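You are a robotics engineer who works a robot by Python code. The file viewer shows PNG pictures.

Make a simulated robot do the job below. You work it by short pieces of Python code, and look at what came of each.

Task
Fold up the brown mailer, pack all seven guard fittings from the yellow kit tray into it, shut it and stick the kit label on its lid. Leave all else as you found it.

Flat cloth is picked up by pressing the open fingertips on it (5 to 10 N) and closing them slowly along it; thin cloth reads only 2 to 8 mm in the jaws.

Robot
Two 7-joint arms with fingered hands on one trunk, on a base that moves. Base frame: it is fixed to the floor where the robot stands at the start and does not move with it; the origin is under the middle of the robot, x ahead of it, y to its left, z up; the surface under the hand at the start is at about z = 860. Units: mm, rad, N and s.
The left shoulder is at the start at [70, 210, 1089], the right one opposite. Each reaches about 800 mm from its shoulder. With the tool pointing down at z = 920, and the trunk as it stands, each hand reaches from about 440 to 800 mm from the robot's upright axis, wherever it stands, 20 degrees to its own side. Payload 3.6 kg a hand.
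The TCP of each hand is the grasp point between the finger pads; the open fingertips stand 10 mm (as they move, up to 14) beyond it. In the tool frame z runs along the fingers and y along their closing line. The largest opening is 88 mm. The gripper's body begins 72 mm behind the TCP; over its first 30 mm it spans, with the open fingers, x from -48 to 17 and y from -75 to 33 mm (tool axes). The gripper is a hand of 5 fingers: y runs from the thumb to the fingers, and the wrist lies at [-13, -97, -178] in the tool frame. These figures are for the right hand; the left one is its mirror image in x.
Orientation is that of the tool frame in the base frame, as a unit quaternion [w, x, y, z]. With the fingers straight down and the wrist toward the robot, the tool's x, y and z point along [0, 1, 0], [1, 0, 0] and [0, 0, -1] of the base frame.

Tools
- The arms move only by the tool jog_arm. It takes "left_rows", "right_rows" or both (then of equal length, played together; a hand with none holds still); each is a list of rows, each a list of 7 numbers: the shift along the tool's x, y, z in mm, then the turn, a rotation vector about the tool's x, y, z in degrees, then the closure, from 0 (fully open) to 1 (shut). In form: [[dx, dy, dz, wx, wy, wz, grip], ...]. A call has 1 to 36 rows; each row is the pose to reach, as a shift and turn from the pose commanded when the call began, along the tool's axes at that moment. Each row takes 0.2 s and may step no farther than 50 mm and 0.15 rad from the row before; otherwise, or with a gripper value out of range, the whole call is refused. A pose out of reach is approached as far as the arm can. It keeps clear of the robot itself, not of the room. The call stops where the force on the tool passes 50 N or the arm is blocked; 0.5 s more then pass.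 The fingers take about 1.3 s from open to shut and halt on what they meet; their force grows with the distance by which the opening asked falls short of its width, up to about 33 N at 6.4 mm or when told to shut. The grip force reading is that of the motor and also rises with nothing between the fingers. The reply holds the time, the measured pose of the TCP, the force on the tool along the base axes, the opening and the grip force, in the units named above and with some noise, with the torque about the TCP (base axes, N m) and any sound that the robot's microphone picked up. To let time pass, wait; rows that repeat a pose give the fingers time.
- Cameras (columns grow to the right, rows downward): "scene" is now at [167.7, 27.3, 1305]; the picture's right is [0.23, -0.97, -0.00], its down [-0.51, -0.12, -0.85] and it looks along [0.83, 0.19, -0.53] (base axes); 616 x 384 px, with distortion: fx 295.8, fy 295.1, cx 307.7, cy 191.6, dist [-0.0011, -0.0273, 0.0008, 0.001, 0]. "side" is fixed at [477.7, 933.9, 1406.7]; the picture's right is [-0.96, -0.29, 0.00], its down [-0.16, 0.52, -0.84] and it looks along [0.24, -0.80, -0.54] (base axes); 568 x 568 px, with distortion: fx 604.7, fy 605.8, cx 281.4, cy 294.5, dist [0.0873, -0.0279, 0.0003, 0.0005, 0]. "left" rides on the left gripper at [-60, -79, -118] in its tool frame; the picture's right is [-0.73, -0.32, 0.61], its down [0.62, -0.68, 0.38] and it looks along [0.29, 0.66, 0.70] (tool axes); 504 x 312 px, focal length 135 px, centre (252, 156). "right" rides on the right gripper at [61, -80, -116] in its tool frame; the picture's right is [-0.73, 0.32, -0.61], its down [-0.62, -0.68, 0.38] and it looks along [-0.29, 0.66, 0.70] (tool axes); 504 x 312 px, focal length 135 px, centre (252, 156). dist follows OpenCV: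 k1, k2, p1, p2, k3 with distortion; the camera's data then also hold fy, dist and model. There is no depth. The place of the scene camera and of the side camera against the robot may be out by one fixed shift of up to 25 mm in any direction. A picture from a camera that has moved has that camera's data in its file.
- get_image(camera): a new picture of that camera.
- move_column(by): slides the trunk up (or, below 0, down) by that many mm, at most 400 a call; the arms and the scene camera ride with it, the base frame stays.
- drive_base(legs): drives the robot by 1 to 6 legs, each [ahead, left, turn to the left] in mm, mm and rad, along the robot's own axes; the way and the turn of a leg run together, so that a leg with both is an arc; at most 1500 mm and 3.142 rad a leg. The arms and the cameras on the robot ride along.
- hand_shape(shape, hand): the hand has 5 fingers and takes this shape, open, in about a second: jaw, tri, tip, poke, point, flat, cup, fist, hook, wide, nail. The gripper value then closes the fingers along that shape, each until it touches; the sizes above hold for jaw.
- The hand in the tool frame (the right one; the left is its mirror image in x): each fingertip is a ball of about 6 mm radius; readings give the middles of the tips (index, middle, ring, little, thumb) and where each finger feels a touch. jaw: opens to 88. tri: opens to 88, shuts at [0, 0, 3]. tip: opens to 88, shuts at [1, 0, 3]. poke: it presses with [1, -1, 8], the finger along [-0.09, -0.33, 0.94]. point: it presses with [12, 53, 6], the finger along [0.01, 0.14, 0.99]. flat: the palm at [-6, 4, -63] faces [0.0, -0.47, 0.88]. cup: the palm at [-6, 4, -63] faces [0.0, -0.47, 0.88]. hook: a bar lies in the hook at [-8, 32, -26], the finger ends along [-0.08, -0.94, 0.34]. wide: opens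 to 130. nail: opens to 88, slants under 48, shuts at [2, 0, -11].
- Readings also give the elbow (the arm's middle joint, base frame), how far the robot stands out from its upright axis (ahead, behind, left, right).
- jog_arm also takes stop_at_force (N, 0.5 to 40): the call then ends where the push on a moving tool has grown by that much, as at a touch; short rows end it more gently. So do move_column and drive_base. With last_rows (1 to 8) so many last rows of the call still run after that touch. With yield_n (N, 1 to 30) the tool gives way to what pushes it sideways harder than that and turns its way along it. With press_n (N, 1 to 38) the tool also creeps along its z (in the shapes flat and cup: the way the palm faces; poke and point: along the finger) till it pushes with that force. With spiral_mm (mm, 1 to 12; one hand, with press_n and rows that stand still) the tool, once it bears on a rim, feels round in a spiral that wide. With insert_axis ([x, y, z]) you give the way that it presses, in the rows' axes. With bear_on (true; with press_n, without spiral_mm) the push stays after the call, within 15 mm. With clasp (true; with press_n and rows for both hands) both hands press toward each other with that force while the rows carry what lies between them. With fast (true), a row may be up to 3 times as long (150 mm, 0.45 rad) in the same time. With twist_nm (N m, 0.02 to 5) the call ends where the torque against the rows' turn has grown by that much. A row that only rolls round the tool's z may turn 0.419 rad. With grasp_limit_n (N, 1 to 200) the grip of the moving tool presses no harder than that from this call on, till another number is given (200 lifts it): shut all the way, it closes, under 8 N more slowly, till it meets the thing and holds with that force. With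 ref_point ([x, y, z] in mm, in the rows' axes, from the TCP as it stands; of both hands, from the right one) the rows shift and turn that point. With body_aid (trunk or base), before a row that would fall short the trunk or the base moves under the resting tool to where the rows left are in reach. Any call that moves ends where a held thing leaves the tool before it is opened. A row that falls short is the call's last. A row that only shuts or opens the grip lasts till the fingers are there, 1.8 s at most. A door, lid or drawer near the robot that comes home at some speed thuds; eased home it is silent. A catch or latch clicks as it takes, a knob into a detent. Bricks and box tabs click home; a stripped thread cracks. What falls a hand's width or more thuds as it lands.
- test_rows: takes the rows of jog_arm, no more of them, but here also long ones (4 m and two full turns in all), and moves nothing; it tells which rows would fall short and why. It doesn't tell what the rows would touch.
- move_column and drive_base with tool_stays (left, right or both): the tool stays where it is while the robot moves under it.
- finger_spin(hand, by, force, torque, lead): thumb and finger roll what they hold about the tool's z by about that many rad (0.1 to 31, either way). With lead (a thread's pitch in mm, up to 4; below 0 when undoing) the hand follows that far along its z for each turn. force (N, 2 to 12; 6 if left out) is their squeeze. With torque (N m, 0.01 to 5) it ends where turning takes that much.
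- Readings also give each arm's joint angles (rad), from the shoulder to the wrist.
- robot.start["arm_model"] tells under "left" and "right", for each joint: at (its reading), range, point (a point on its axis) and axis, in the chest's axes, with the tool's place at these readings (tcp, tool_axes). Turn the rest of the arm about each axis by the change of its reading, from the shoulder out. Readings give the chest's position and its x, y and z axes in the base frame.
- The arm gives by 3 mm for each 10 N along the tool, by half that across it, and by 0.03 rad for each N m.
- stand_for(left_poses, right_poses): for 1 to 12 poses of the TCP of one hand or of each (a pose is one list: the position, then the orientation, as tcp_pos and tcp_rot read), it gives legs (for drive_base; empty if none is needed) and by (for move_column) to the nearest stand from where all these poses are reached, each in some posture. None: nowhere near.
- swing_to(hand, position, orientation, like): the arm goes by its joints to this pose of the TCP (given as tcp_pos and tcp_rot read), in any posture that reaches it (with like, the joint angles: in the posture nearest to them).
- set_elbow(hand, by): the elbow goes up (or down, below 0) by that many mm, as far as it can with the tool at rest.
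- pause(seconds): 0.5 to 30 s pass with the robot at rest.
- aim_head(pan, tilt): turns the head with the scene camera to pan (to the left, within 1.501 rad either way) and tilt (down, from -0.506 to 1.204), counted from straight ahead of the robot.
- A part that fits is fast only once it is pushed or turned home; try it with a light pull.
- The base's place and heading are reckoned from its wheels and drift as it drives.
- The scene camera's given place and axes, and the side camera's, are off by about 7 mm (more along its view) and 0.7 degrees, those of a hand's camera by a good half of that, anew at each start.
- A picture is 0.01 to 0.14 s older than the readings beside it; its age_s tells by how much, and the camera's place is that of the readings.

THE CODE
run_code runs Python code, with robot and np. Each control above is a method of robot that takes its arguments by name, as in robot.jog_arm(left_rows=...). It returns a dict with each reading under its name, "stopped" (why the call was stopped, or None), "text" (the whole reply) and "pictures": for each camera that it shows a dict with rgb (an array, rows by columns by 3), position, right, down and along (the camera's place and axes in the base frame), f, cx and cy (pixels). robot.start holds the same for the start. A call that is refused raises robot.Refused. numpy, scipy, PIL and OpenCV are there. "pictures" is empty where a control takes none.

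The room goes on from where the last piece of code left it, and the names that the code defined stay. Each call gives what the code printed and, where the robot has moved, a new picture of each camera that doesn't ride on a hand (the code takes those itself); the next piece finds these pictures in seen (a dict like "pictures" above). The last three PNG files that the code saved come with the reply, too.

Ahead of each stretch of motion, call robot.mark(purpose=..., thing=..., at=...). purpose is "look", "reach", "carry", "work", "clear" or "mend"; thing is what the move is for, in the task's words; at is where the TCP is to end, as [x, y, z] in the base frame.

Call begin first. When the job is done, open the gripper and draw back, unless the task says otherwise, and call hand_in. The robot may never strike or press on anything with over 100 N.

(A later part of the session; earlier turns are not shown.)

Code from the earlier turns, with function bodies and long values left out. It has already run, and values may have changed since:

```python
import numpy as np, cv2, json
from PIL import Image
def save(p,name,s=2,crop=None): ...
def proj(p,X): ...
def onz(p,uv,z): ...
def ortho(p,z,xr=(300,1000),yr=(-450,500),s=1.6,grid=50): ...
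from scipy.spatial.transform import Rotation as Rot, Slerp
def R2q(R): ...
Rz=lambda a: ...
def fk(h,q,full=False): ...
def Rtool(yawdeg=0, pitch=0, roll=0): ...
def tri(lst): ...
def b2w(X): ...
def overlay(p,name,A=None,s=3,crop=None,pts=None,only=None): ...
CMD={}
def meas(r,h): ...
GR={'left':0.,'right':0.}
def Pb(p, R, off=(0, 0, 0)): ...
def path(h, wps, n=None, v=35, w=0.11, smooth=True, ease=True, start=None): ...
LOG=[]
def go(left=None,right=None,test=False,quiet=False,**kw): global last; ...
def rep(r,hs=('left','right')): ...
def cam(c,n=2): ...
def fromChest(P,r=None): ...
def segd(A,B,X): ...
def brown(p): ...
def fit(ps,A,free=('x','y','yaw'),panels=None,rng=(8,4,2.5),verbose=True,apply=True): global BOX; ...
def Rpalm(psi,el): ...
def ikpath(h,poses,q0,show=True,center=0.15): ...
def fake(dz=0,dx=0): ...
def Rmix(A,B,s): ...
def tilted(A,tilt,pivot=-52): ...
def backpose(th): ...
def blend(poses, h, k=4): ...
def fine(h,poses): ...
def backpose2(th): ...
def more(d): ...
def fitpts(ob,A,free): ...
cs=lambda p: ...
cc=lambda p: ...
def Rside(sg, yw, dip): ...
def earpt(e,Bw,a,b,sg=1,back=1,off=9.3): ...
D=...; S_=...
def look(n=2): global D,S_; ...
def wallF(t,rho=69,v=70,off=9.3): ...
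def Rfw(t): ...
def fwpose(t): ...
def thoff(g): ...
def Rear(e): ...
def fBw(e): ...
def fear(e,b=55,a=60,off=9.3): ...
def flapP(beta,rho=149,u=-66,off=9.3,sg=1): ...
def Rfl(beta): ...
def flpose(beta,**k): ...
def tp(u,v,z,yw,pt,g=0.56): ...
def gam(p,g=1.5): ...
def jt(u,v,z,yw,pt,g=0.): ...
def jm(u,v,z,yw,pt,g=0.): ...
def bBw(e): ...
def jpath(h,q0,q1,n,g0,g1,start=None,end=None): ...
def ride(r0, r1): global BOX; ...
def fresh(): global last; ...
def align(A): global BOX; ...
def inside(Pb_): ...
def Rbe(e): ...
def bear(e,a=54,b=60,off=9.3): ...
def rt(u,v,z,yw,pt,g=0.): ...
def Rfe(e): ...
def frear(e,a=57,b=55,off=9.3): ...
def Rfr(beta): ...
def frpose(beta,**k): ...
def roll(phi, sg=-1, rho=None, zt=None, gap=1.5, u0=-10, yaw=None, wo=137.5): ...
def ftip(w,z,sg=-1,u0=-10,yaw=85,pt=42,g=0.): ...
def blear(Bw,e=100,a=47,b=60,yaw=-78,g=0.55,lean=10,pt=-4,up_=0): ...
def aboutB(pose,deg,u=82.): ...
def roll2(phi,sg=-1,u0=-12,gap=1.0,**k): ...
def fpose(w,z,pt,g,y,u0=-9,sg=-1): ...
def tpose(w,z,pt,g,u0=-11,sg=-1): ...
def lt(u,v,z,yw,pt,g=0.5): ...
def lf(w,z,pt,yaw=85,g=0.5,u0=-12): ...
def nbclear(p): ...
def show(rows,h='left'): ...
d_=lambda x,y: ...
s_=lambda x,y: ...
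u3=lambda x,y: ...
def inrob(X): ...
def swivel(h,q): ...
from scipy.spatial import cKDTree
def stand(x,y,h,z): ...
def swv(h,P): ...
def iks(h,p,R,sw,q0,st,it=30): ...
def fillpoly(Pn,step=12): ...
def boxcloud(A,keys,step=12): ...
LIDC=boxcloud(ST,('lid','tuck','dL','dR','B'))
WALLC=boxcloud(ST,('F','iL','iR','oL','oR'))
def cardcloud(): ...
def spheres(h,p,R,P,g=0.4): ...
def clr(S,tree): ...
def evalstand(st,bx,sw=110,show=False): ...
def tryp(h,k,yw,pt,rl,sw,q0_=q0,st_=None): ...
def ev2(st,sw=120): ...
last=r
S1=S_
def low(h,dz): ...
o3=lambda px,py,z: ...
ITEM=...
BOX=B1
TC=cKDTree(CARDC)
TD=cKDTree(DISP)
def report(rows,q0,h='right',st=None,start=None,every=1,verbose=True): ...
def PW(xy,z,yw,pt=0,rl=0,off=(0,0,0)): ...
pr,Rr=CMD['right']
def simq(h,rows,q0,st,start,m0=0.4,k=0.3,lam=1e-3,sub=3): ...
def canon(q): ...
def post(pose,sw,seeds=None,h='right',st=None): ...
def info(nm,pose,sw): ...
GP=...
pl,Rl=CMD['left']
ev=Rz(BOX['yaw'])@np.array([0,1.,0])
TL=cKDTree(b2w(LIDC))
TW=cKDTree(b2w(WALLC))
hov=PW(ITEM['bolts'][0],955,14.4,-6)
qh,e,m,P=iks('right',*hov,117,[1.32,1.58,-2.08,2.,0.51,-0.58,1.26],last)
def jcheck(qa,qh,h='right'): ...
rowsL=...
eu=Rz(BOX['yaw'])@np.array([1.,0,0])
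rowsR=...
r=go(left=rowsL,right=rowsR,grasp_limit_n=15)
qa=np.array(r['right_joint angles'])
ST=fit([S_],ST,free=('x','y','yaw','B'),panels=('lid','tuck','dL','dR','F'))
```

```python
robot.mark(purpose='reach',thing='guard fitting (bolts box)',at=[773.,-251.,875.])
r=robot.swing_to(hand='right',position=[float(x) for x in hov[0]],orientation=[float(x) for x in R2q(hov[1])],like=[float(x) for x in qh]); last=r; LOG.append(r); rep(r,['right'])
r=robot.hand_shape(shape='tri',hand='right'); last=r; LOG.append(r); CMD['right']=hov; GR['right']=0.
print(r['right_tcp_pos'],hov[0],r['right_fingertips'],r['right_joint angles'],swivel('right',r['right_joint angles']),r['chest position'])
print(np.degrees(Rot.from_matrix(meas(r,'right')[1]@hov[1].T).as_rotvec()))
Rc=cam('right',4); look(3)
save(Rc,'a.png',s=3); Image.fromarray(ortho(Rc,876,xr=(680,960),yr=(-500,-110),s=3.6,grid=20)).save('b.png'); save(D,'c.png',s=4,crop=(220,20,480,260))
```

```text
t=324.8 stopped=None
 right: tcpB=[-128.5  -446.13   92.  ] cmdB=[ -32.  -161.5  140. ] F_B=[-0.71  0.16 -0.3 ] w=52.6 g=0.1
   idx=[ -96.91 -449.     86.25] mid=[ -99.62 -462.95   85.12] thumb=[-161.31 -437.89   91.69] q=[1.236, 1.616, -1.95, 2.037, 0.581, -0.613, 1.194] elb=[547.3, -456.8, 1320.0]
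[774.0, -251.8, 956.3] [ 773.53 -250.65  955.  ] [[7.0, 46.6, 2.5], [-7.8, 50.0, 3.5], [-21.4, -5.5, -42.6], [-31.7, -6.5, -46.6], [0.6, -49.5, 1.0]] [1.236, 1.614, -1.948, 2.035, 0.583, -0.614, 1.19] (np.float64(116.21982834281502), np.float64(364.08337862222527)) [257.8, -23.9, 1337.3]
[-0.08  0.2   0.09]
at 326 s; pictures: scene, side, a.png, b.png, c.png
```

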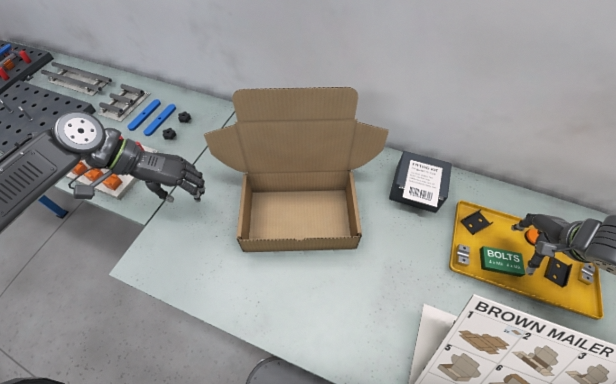

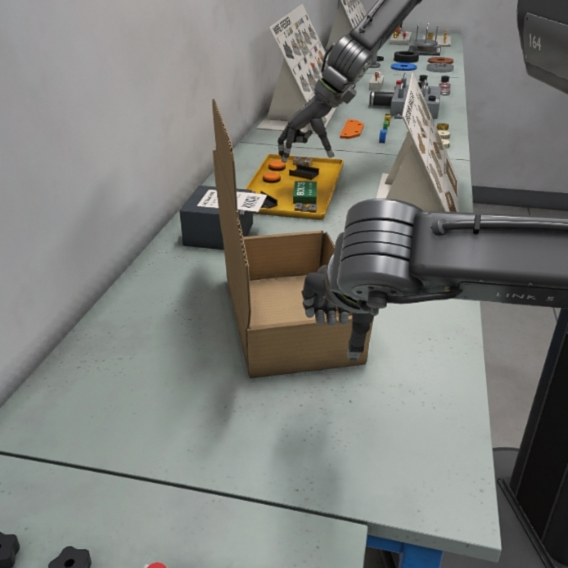

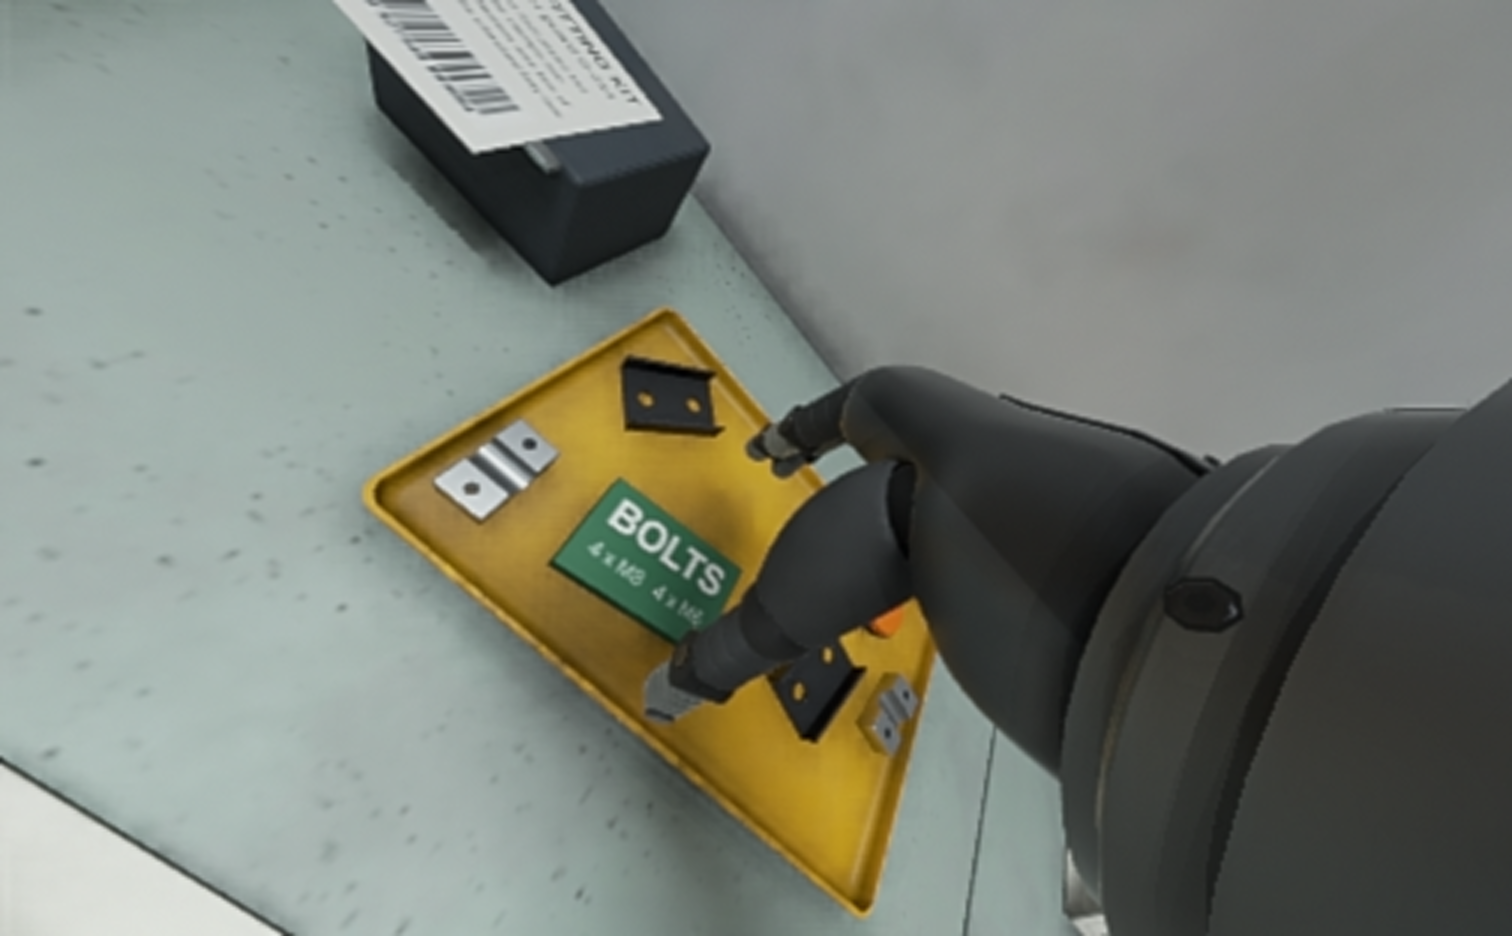

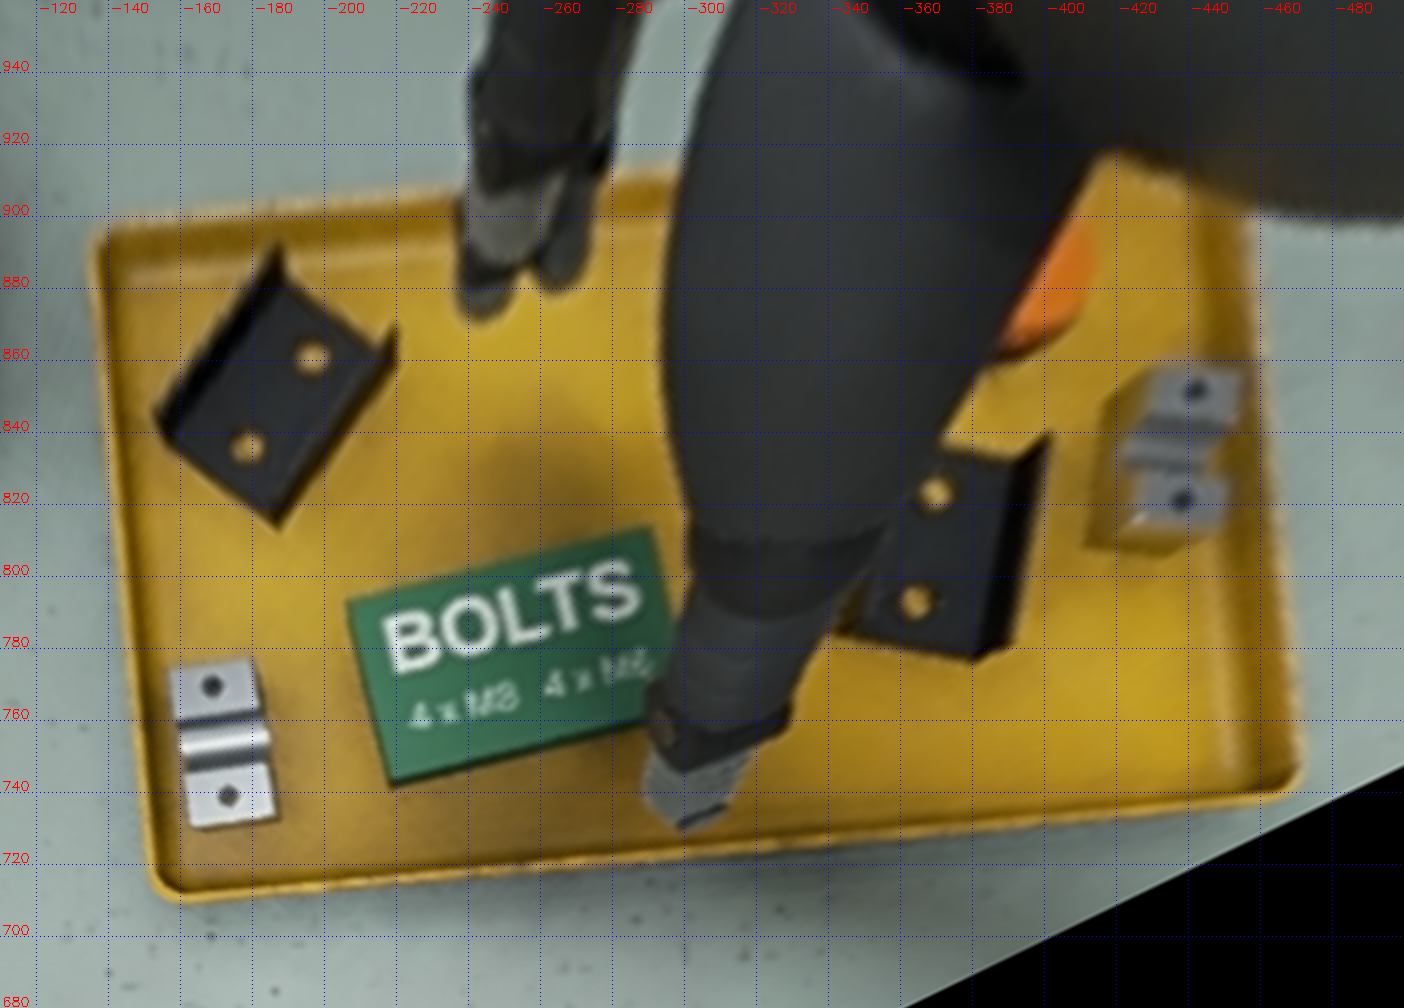

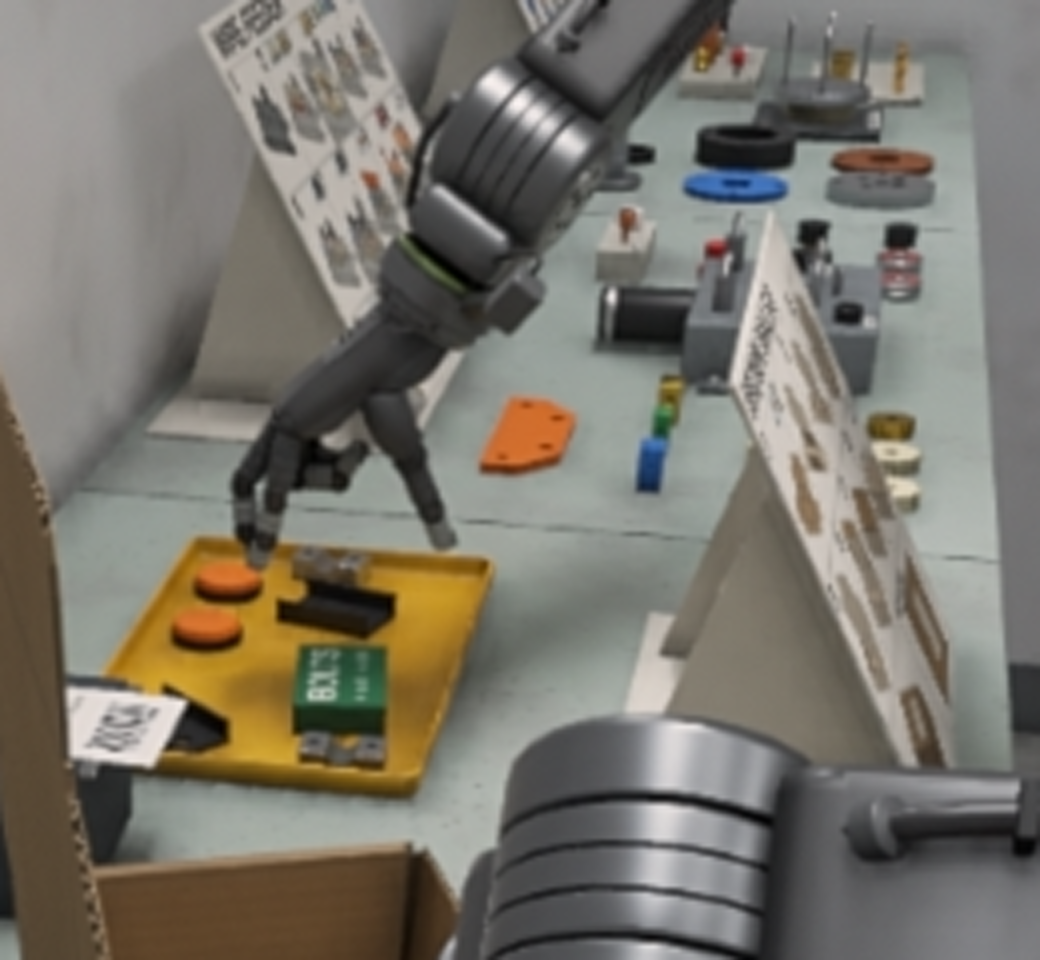

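```python
R1=Rc
op=lambda p,px,py:proj(p,np.array([[960-py/3.6,-110-px/3.6,876.]]))[0]
pairs={'c1a':((212,688),(212,686)),'c1b':((227,795),(229,796)),'b1a':((288,367),(312,357)),'b1b':((222,457),(247,447)),'b2a':((927,505),(936,492)),'b2b':((905,616),(916,601)),
 'c2a':((1173,399),(1196,390)),'c2b':((1158,507),(1182,500)),'boTL':((350,603),(346,601)),'boTR':((645,527),(653,524)),'boBL':((388,785),(390,780)),'b1top':((272,250),(277,240)),'b1top2':((388,335),(396,323)),'b2top':((1035,438),(1050,430))}
X_={}
for k,(a,b) in pairs.items():
    X,e=tri([(S1,op(S1,*a)),(R1,op(R1,*b))]); X_[k]=X; print(k,X.round(1),e,onz(R1,op(R1,*b)[None],879 if k[0]=='c' else 865 if k[1] in'12' else 882.7)[0].round(1))
S2=S_; D2=D
save(S_,'a.png',s=10,crop=(380,145,470,225)); save(D,'b.png',s=10,crop=(170,175,280,255))
```

```text
c1a [ 769.3 -168.9  875.7] [0.2, 0.2] [ 768.5 -169.6  879. ]
c1b [ 739.2 -173.3  875.5] [0.3, 0.3] [ 738.4 -174.2  879. ]
b1a [ 870.3 -195.4  861.8] [1.2, 1.2] [ 869.4 -195.6  865. ]
b1b [ 843.9 -176.3  862.2] [0.7, 0.7] [ 843.  -176.6  865. ]
b2a [ 825.  -372.4  870.7] [1.6, 1.6] [ 829.8 -378.3  865. ]
b2b [ 795.9 -368.9  867.2] [1.7, 1.7] [ 797.9 -372.5  865. ]
c2a [ 840.1 -425.9  889.9] [1.1, 1.1] [ 849.5 -438.9  879. ]
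c2b [ 812.7 -424.   887.8] [1.5, 1.5] [ 819.4 -435.   879. ]
boTL [ 791.8 -206.4  877.8] [0.5, 0.5] [ 790.1 -206.4  882.7]
boTR [ 820.8 -295.2  865. ] [0.5, 0.5] [ 810.8 -288.9  882.7]
boBL [ 743.6 -218.6  873.6] [0.3, 0.3] [ 742.  -218.2  882.7]
b1top [ 893.4 -186.6  874.3] [1.1, 1.1] [ 903.6 -185.4  865. ]
b1top2 [ 871.9 -219.9  871.8] [1.4, 1.4] [ 879.3 -220.2  865. ]
b2top [ 831.7 -390.6  887.1] [1.2, 1.2] [ 848.  -411.7  865. ]
at 326 s; pictures: a.png, b.png
```

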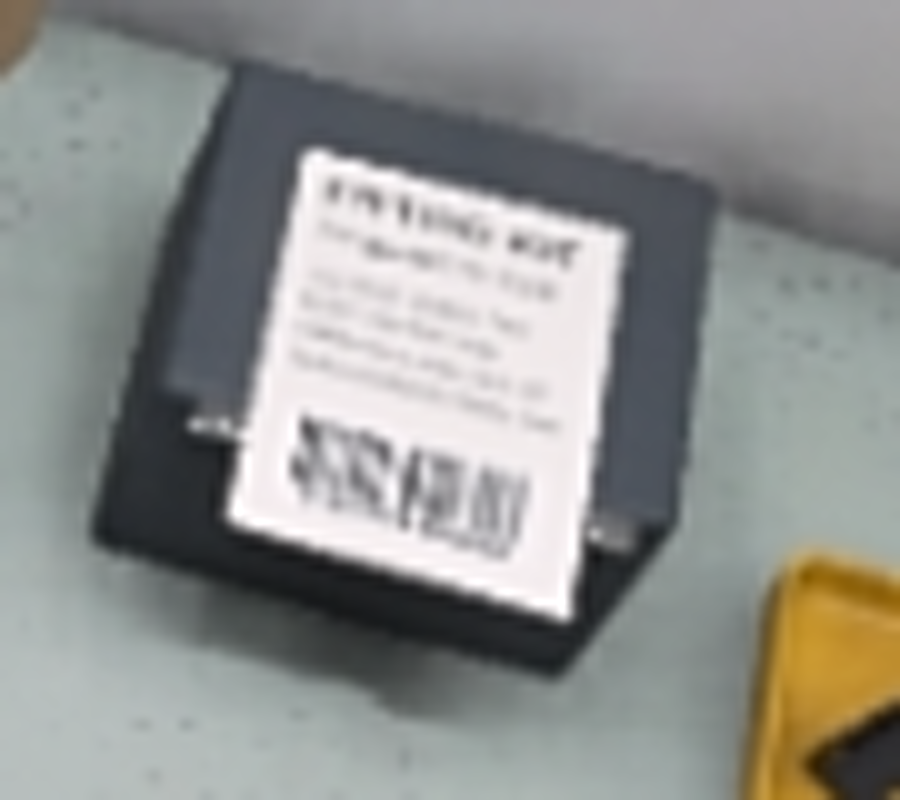

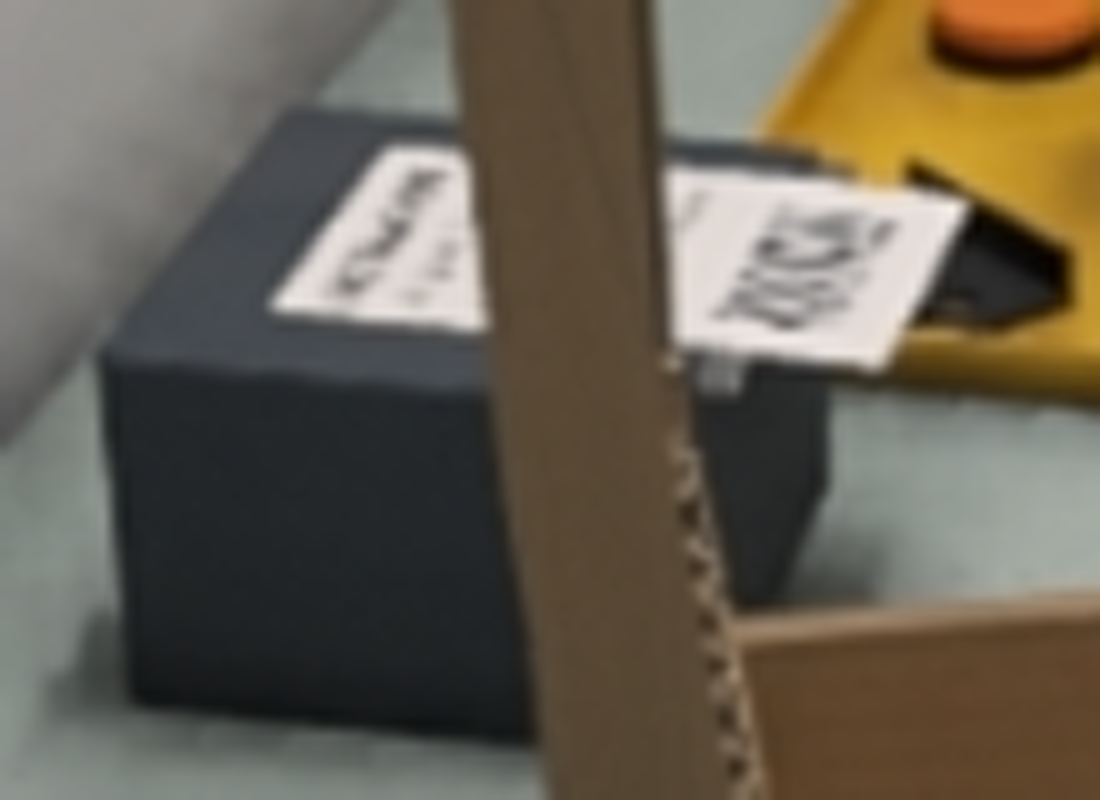

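```python
LABPX=dict(S=[(380+(x+.5)/10-.5,145+(y+.5)/10-.5) for x,y in ((306,150),(627,230),(572,620),(226,517))],D=[(170+(x+.5)/10-.5,175+(y+.5)/10-.5) for x,y in ((271,307),(388,146),(970,203),(882,368))])
LAB=[]
for a,b in zip(LABPX['S'],LABPX['D']):
    X,e=tri([(S2,np.array(a)),(D2,np.array(b))]); LAB.append(X); print(X.round(1),e)
LAB=np.array(LAB); print(tri([(R1,u3(473,153)),(D2,np.array(LABPX['D'][2])),(S2,np.array(LABPX['S'][2]))]),tri([(R1,u3(662,119)),(D2,np.array(LABPX['D'][1])),(S2,np.array(LABPX['S'][1]))]))
for k,dv in {'bolts':(1.5,-1.4),'clamp1':(1,-1.3),'clamp2':(1.3,-2.3),'br1':(1.4,-1),'br2':(1.2,-1.8),'disc1':(1.2,-1.5),'disc2':(1.2,-2)}.items(): ITEM[k]=(ITEM[k][0]+dv,*ITEM[k][1:])
gp=PW(ITEM['bolts'][0],876.5,14.4,-6)
rows=path('right',[(gp[0]+[0,0,30],gp[1],0.25),(*gp,0.25)],n=6)
q1=report(rows,last['right_joint angles'])
rows+= [(*gp,0.25),(*gp,1.)]
r=go(right=rows,grasp_limit_n=14)
print(r['right_tcp_pos'],r['right_fingertips'],r['right_contact_force'])
look(3); save(D,'c.png',s=5,crop=(240,60,440,250)); save(cam('right',2),'a.png',s=3)
```

```text
[909.5  13.1 936.8] [1.1, 1.1]
[919.1 -63.3 936.7] [0.3, 0.3]
[805.5 -77.2 934.4] [0.5, 0.5]
[796.9  -0.3 935.4] [0.6, 0.6]
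(array([805.7 , -77.15, 934.51]), [0.4, 0.2, 0.7]) (array([919.79, -64.07, 936.07]), [0.5, 0.4, 0.7])
0 [ 774. -251.  948.] [ 1.23  1.59 -1.96  2.02  0.55 -0.61  1.22] e0 sw117 card71(12) lid297(19) wall267(19) disp139 dq0.03 d368
1 [ 774. -252.  934.] [ 1.21  1.56 -1.98  1.98  0.5  -0.58  1.29] e0 sw119 card65(12) lid297(19) wall261(19) disp139 dq0.06 d377
2 [ 775. -252.  916.] [ 1.18  1.51 -2.    1.93  0.42 -0.55  1.38] e0 sw122 card58(11) lid297(19) wall255(19) disp141 dq0.09 d388
3 [ 775. -252.  897.] [ 1.14  1.47 -2.02  1.88  0.34 -0.52  1.47] e0 sw124 card51(11) lid296(19) wall249(19) disp141 dq0.10 d400
4 [ 775. -252.  883.] [ 1.1   1.43 -2.02  1.84  0.27 -0.5   1.54] e0 sw126 card47(11) lid296(19) wall245(19) disp141 dq0.07 d409
5 [ 775. -252.  876.] [ 1.09  1.41 -2.02  1.82  0.24 -0.5   1.58] e0 sw127 card45(11) lid296(19) wall244(19) disp140 dq0.03 d413
=> emax 0.0 card 45 lid 296 wall 244 disp 139 dqmax 0.10 margin 0.50 d 368-413 sw_end 127 [ 1.09  1.41 -2.02  1.82  0.24 -0.5   1.58]
t=329.4 stopped=None
 left_mean force: [0.0, 0.15, -0.03]
 right_mean force: [0.63, 0.32, 4.29]
 right_touch: [[6.8, 40.2, 8.9], [-7.7, 28.5, 2.6], -, -, [0.9, -21.3, 2.4]]
 right joints allow a turn about the tool's z of: [2.443, -5.76]
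 right: tcpB=[-126.36 -446.37   15.  ] cmdB=[-127.36 -447.03   13.5 ] F_B=[ 1.02 -0.43  4.8 ] w=52.5 g=13.7
   idx=[ -89.   -447.98    5.78] mid=[ -97.62 -461.61    9.07] thumb=[-150.53 -439.98   15.32] q=[1.058, 1.422, -1.991, 1.824, 0.223, -0.492, 1.587] elb=[588.7, -427.8, 1290.4]
[775.6, -251.0, 878.0] [[7.4, 37.4, 5.5], [-7.9, 32.0, 2.7], [-21.2, -6.1, -51.8], [-30.9, -6.8, -56.1], [0.4, -24.9, 2.2]] [1.1, 0.1, 4.8]
at 329 s; pictures: scene, side, c.png, a.png
```

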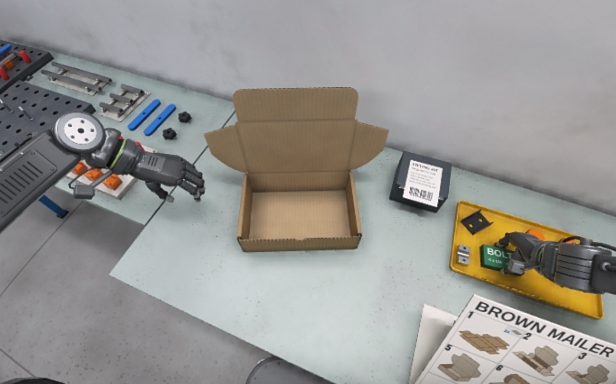

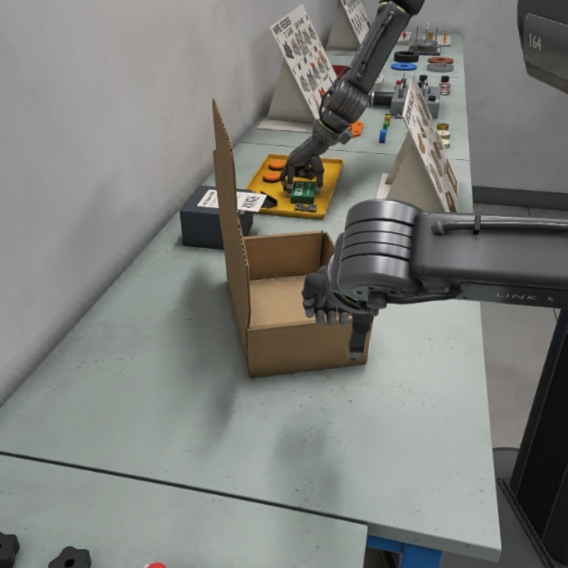

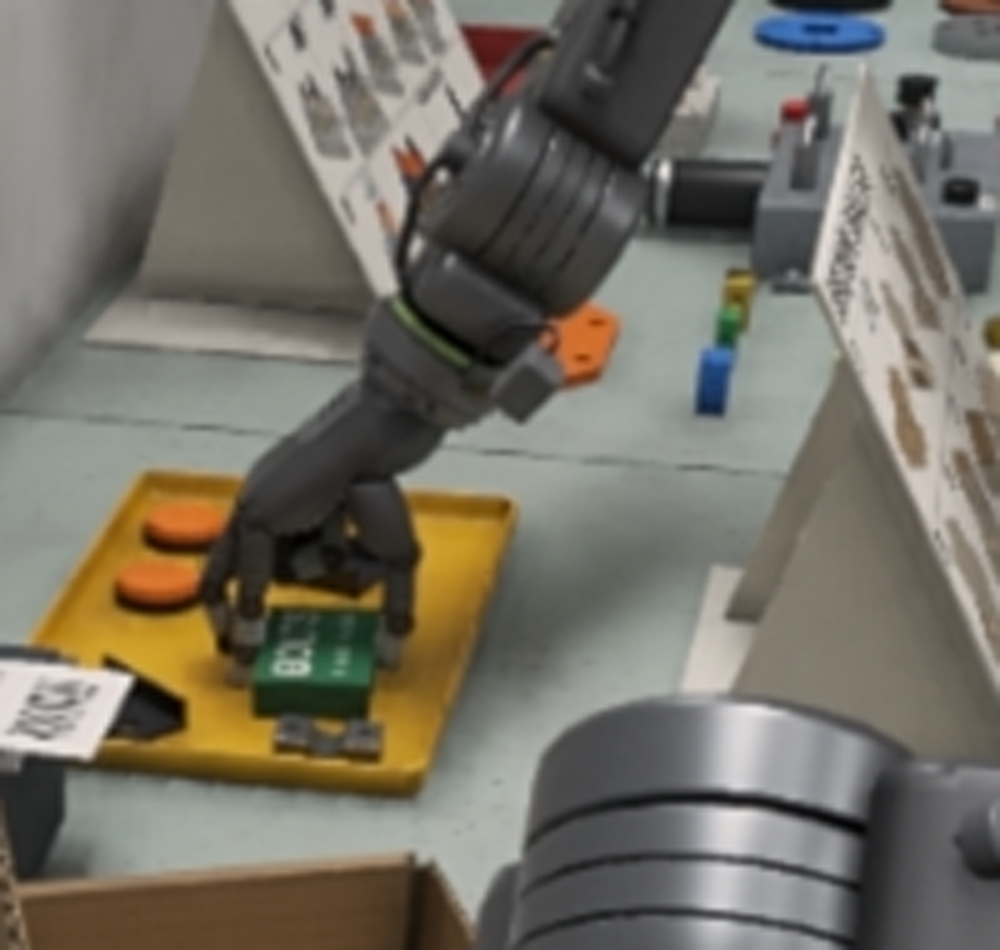

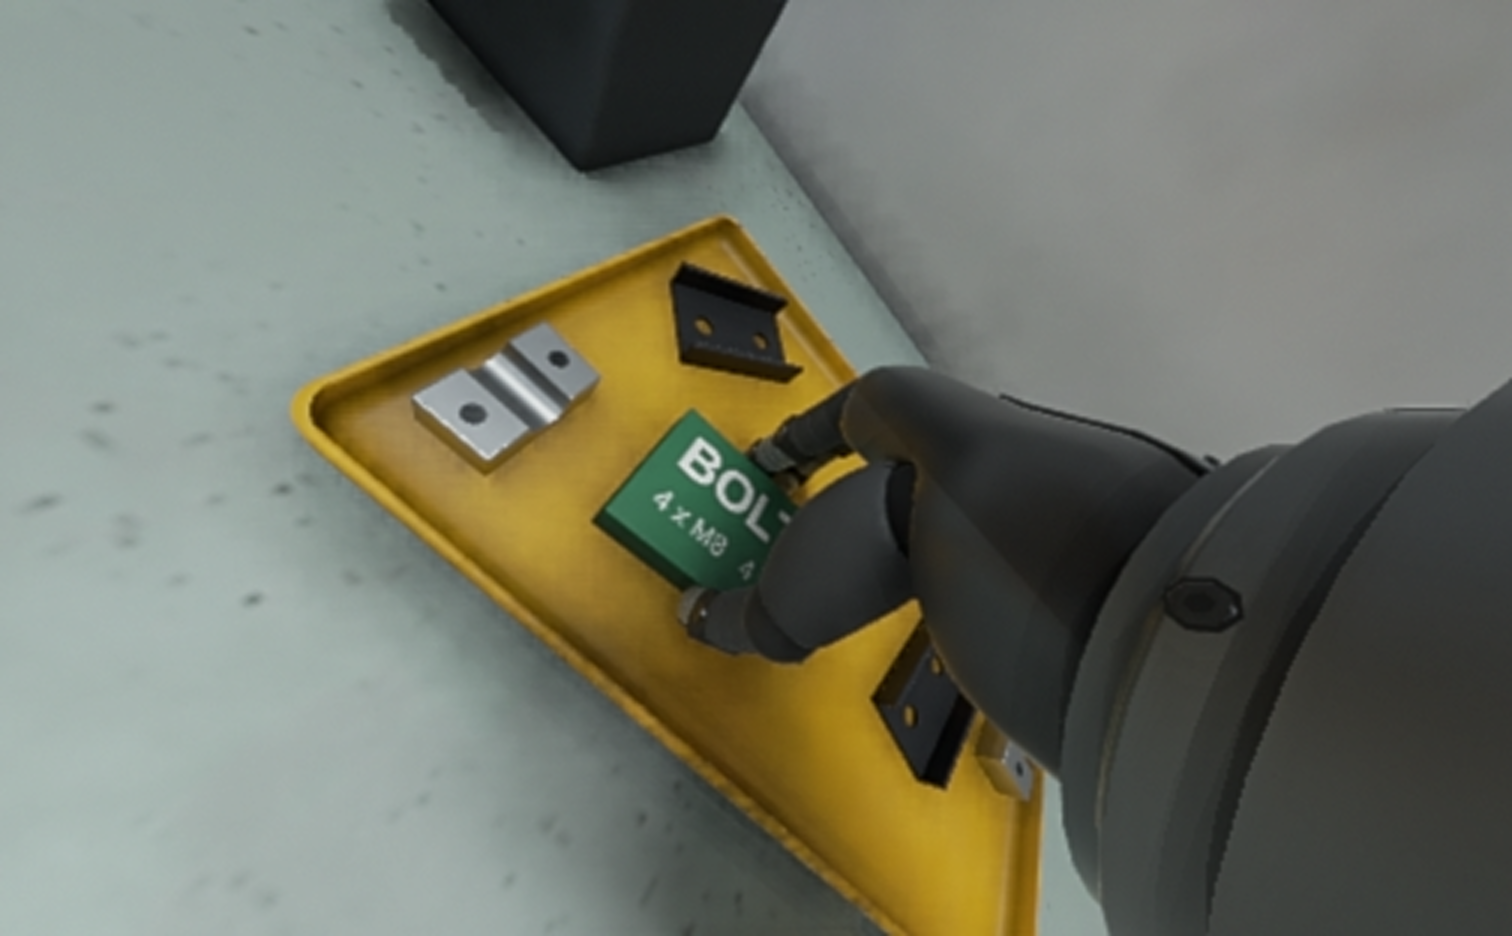

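```python
def transfer_up(gp,pp,zc=975,via=(745,-70),zv=985):
    # from the grasp in the tray to a point over the place in the box
    Rm=lambda s:gp[1]@Rot.from_rotvec(Rot.from_matrix(gp[1].T@pp[1]).as_rotvec()*s).as_matrix()
    a=np.array([*gp[0][:2],gp[0][2]+32]); b=np.array([*via,zv]); c=np.array([*pp[0][:2],zc]); m=a+(b-a)*[.3,.3,0]; m[2]=955
    return [(a,gp[1],1.),(m,Rm(0.2),1.),(b,Rm(0.65),1.),(c,pp[1],1.)]
pp=Pb([-37,-58,14],Rtool(0,-6))
rows=path('right',transfer_up(gp,pp,via=(715,-60)),v=42,w=0.13)
q1=report(rows,last['right_joint angles'])
down=path('right',[(*pp,1.)],start=rows[-1],v=35); report(down,q1,start=rows[-1],verbose=False)
_=go(right=rows,test=True)
```

```text
0 [ 775. -252.  892.] [ 1.1   1.45 -2.    1.86  0.31 -0.51  1.49] e0 sw125 card49(11) lid296(19) wall247(19) disp142 dq0.09 d404
1 [ 774. -249.  918.] [ 1.16  1.52 -1.98  1.94  0.43 -0.55  1.36] e0 sw121 card59(11) lid295(19) wall254(19) disp140 dq0.13 d386
2 [ 764. -217.  945.] [ 1.2   1.53 -1.95  2.07  0.48 -0.67  1.31] e0 sw116 card66(12) lid275(19) wall236(19) disp115 dq0.13 d357
3 [ 753. -180.  960.] [ 1.23  1.48 -1.93  2.16  0.48 -0.79  1.34] e0 sw111 card69(13) lid240(21) wall215(19) disp90 dq0.12 d334
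4 [ 741. -144.  972.] [ 1.24  1.41 -1.91  2.22  0.48 -0.9   1.38] e0 sw108 card61(19) lid206(21) wall197(19) disp74 dq0.11 d317
5 [ 728. -105.  981.] [ 1.26  1.32 -1.89  2.27  0.49 -1.    1.43] e0 sw104 card64(19) lid173(21) wall164(24) disp70 dq0.11 d306
6 [717. -66. 985.] [ 1.26  1.19 -1.88  2.28  0.49 -1.1   1.48] e0 sw101 card65(13) lid142(21) wall128(24) disp78 dq0.12 d302
7 [707. -28. 985.] [ 1.26  1.06 -1.87  2.27  0.5  -1.18  1.54] e0 sw98 card70(13) lid117(21) wall93(24) disp83 dq0.14 d306
8 [697.  11. 984.] [ 1.27  0.92 -1.86  2.23  0.52 -1.24  1.59] e0 sw96 card78(12) lid99(21) wall62(23) disp88 dq0.14 d316
9 [688.  50. 983.] [ 1.29  0.77 -1.87  2.17  0.54 -1.29  1.64] e0 sw94 card90(11) lid88(21) wall40(23) disp93 dq0.14 d331
10 [679.  89. 980.] [ 1.31  0.63 -1.88  2.09  0.58 -1.3   1.68] e0 sw94 card104(10) lid77(21) wall37(23) disp107 dq0.14 d351
11 [673. 119. 977.] [ 1.33  0.52 -1.9   2.01  0.61 -1.3   1.7 ] e0 sw94 card115(10) lid68(21) wall50(23) disp123 dq0.11 d369
12 [670. 133. 975.] [ 1.35  0.47 -1.93  1.97  0.63 -1.28  1.73] e0 sw96 card124(10) lid63(21) wall54(24) disp132 dq0.06 d378
=> emax 0.0 card 49 lid 63 wall 37 disp 70 dqmax 0.14 margin 0.11 d 302-404 sw_end 96 [ 1.35  0.47 -1.93  1.97  0.63 -1.28  1.73]
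=> emax 0.0 card 87 lid 61 wall 3 disp 108 dqmax 0.08 margin 0.17 d 383-433 sw_end 103 [ 1.25  0.35 -2.12  1.73  0.48 -1.09  1.87]
every row is in reach
right fingertips at the last pose, as now bent (base frame): [[700.0, 157.0, 966.0], [702.0, 141.0, 969.0], [680.0, 115.0, 1027.0], [683.0, 106.0, 1031.0], [648.0, 122.0, 976.0]]
at 329 s; pictures: scene, side
```

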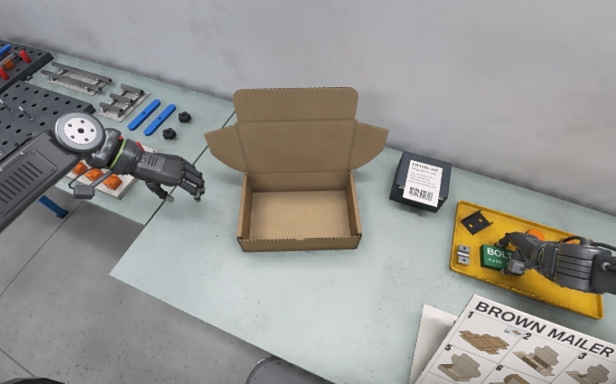

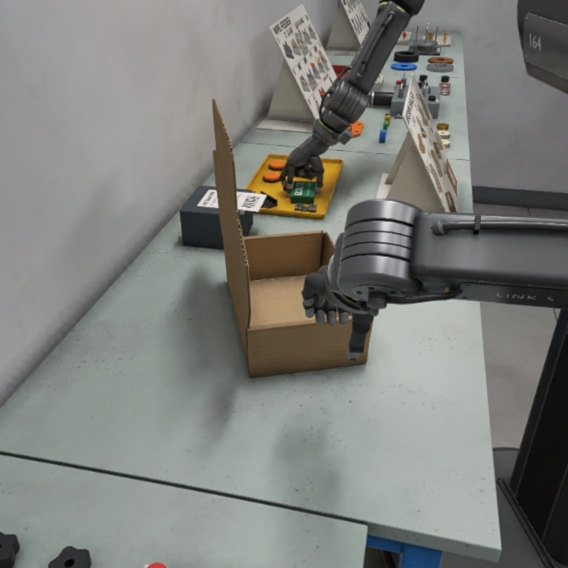

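```python
rows=path('right',transfer_up(gp,pp,via=(728,-60)),v=42,w=0.13)
robot.mark(purpose='carry',thing='guard fitting (bolts box)',at=[float(x) for x in pp[0]])
r=go(right=rows)
print(r['right_fingertips'],r['right_contact_force'])
look(3); save(D,'c.png',s=4,crop=(190,60,440,330)); save(cam('right',2),'a.png',s=3); save(S_,'b.png',s=5,crop=(200,130,420,280))
```

```text
t=332.6 stopped=None
 right_touch: [[6.6, 29.7, 5.5], [-7.1, 29.2, 4.4], -, -, [0.2, -20.5, 2.1]]
 right joints allow a turn about the tool's z of: [1.92, -1.047]
 right: tcpB=[-38.8  -59.55 111.2 ] cmdB=[-37. -58. 112.] F_B=[-0.63 -0.12 -1.2 ] w=50.6 g=13.5
   idx=[ -4.75 -53.26 103.19] mid=[ -7.26 -67.46 105.16] thumb=[-63.79 -59.14 111.62] q=[1.391, 0.463, -1.979, 1.99, 0.632, -1.262, 1.772] elb=[712.7, -166.4, 1275.2]
[[6.3, 34.7, 4.4], [-7.9, 32.0, 2.7], [-20.5, -3.8, -55.0], [-30.7, -4.9, -59.1], [0.4, -24.9, 2.2]] [-0.5, -0.4, -1.2]
at 333 s; pictures: scene, side, c.png, a.png, b.png
```

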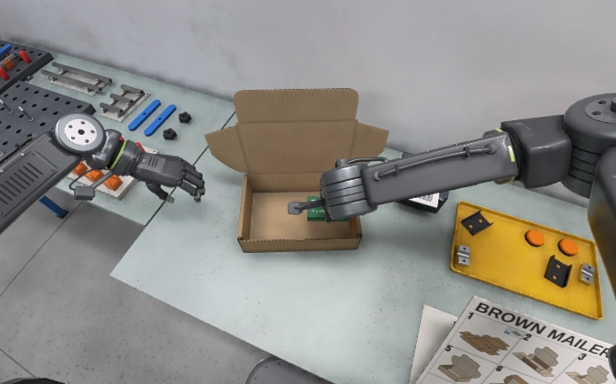

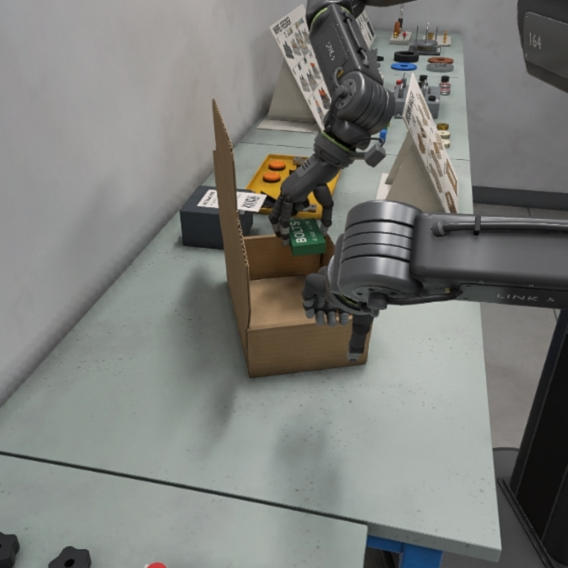

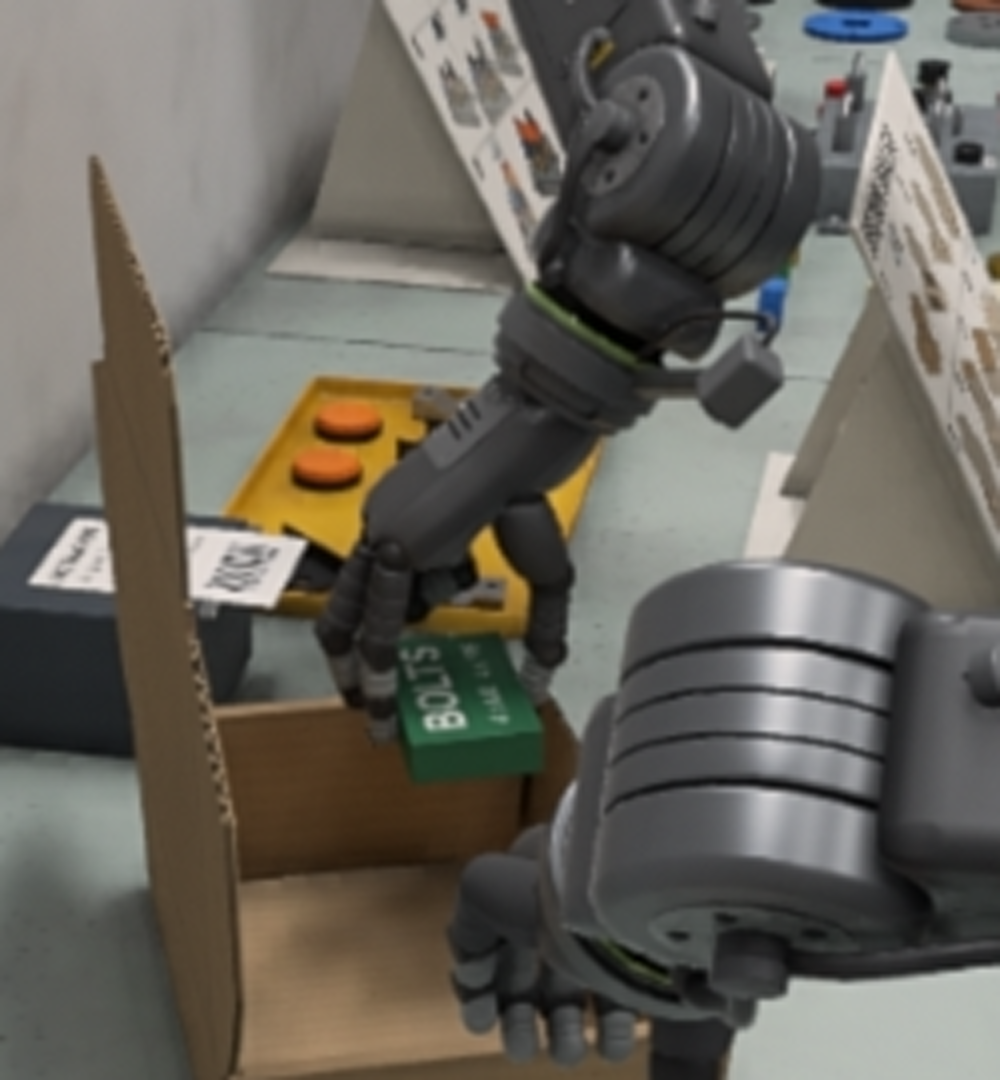

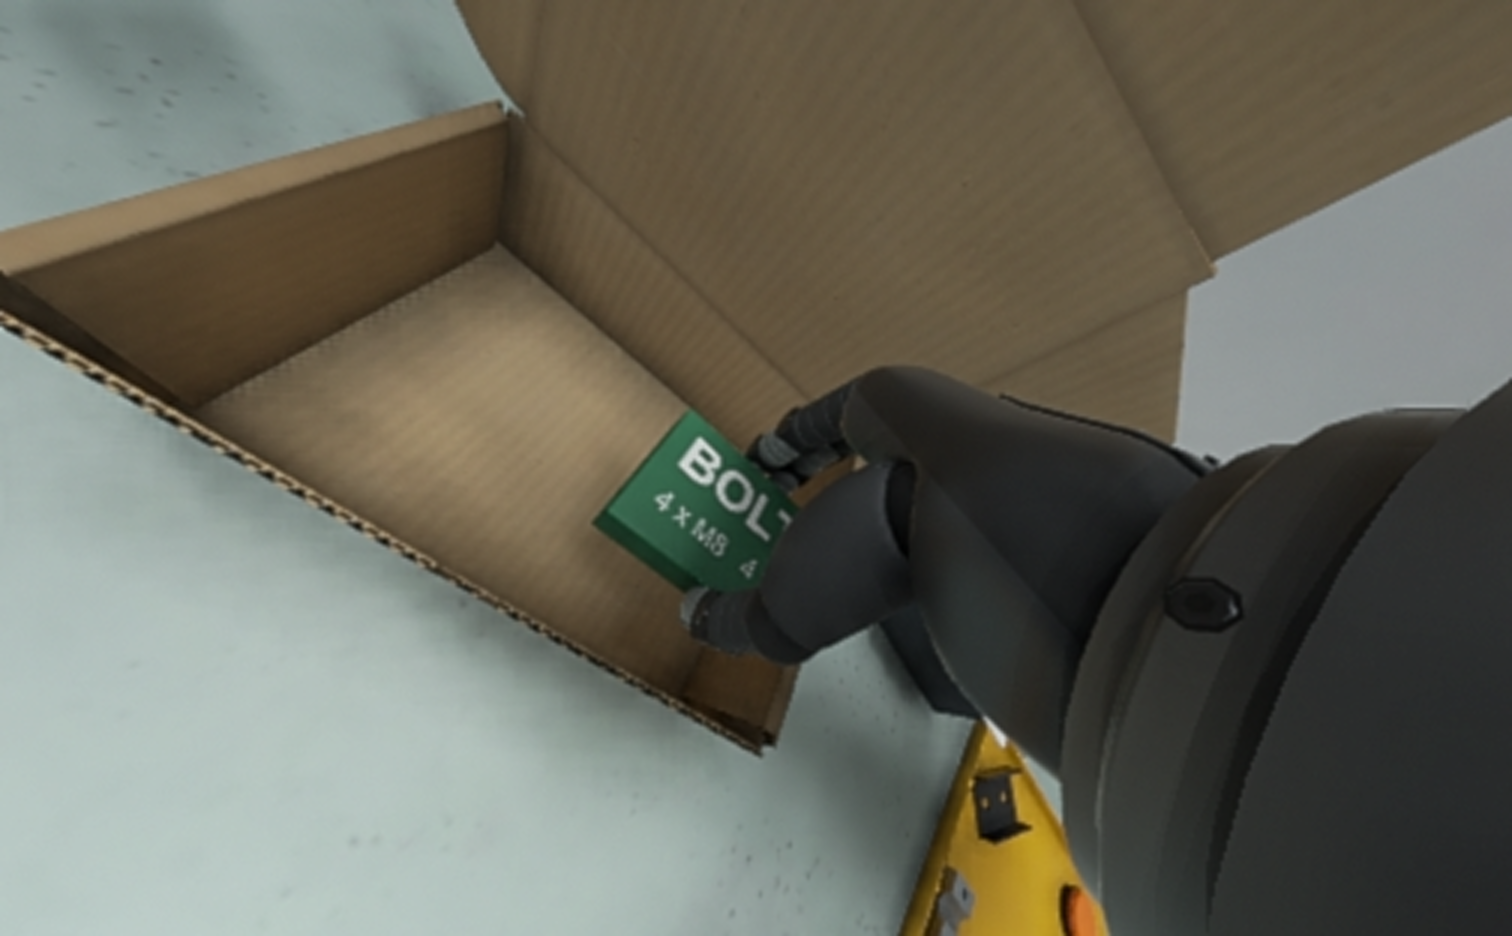

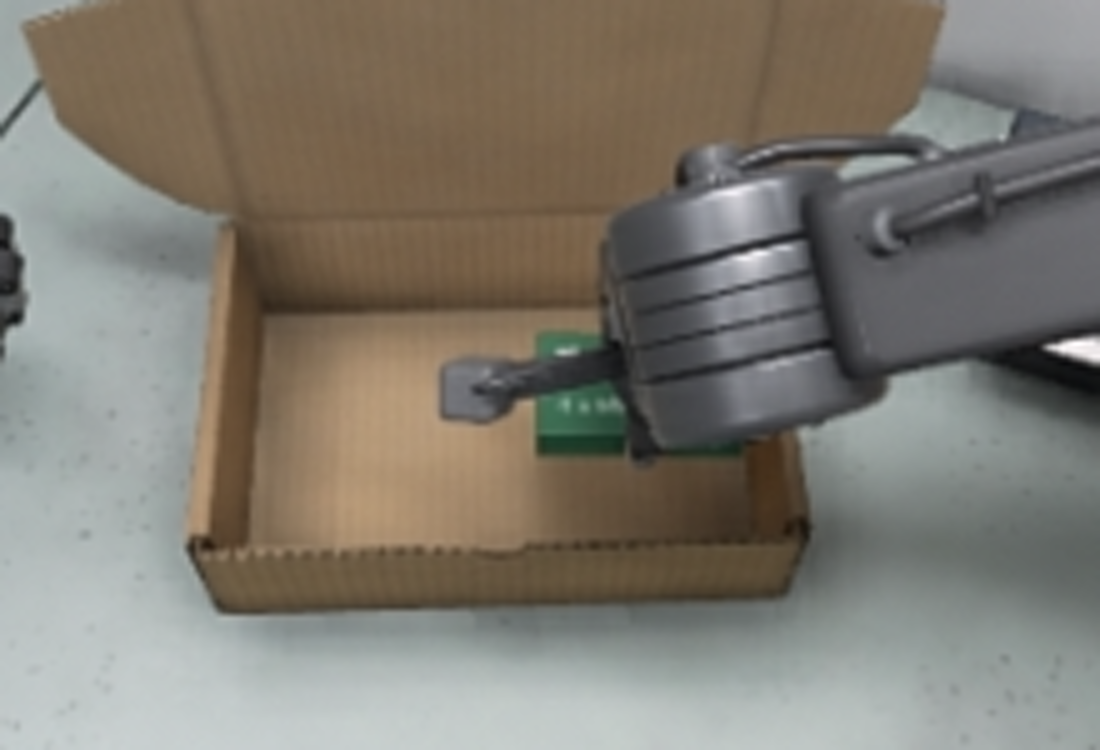

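```python
pp=Pb([-36,-57,14],Rtool(0,-6))
down=path('right',[(pp[0]+[0,0,6],pp[1],1.)],n=5)+[(pp[0]+[0,0,2],pp[1],1.),(*pp,1.)]
r=go(right=down)
print(r['right_fingertips'],r['right_contact_force'])
look(2); save(cam('right',2),'a.png',s=3); save(S_,'b.png',s=5,crop=(200,130,420,280))
```

```text
t=334.4 stopped=None
 right_touch: [[9.5, 35.5, 9.6], [-7.3, 29.1, 4.2], -, -, [-0.6, -20.8, 1.3]]
 right joints allow a turn about the tool's z of: [1.745, -1.222]
 right: tcpB=[-35.86 -57.04  15.  ] cmdB=[-36. -57.  14.] F_B=[-1.09  0.93  2.6 ] w=50.7 g=14.1
   idx=[ -1.8  -50.73   7.03] mid=[ -4.32 -64.94   8.96] thumb=[-60.85 -56.64  15.41] q=[1.21, 0.379, -2.061, 1.738, 0.456, -1.112, 1.824] elb=[688.6, -147.9, 1222.3]
[[6.3, 34.7, 4.4], [-7.9, 32.0, 2.7], [-20.5, -3.8, -55.0], [-30.7, -4.9, -59.1], [0.4, -24.9, 2.2]] [-1.4, 0.3, 2.6]
at 334 s; pictures: scene, side, a.png, b.png
```

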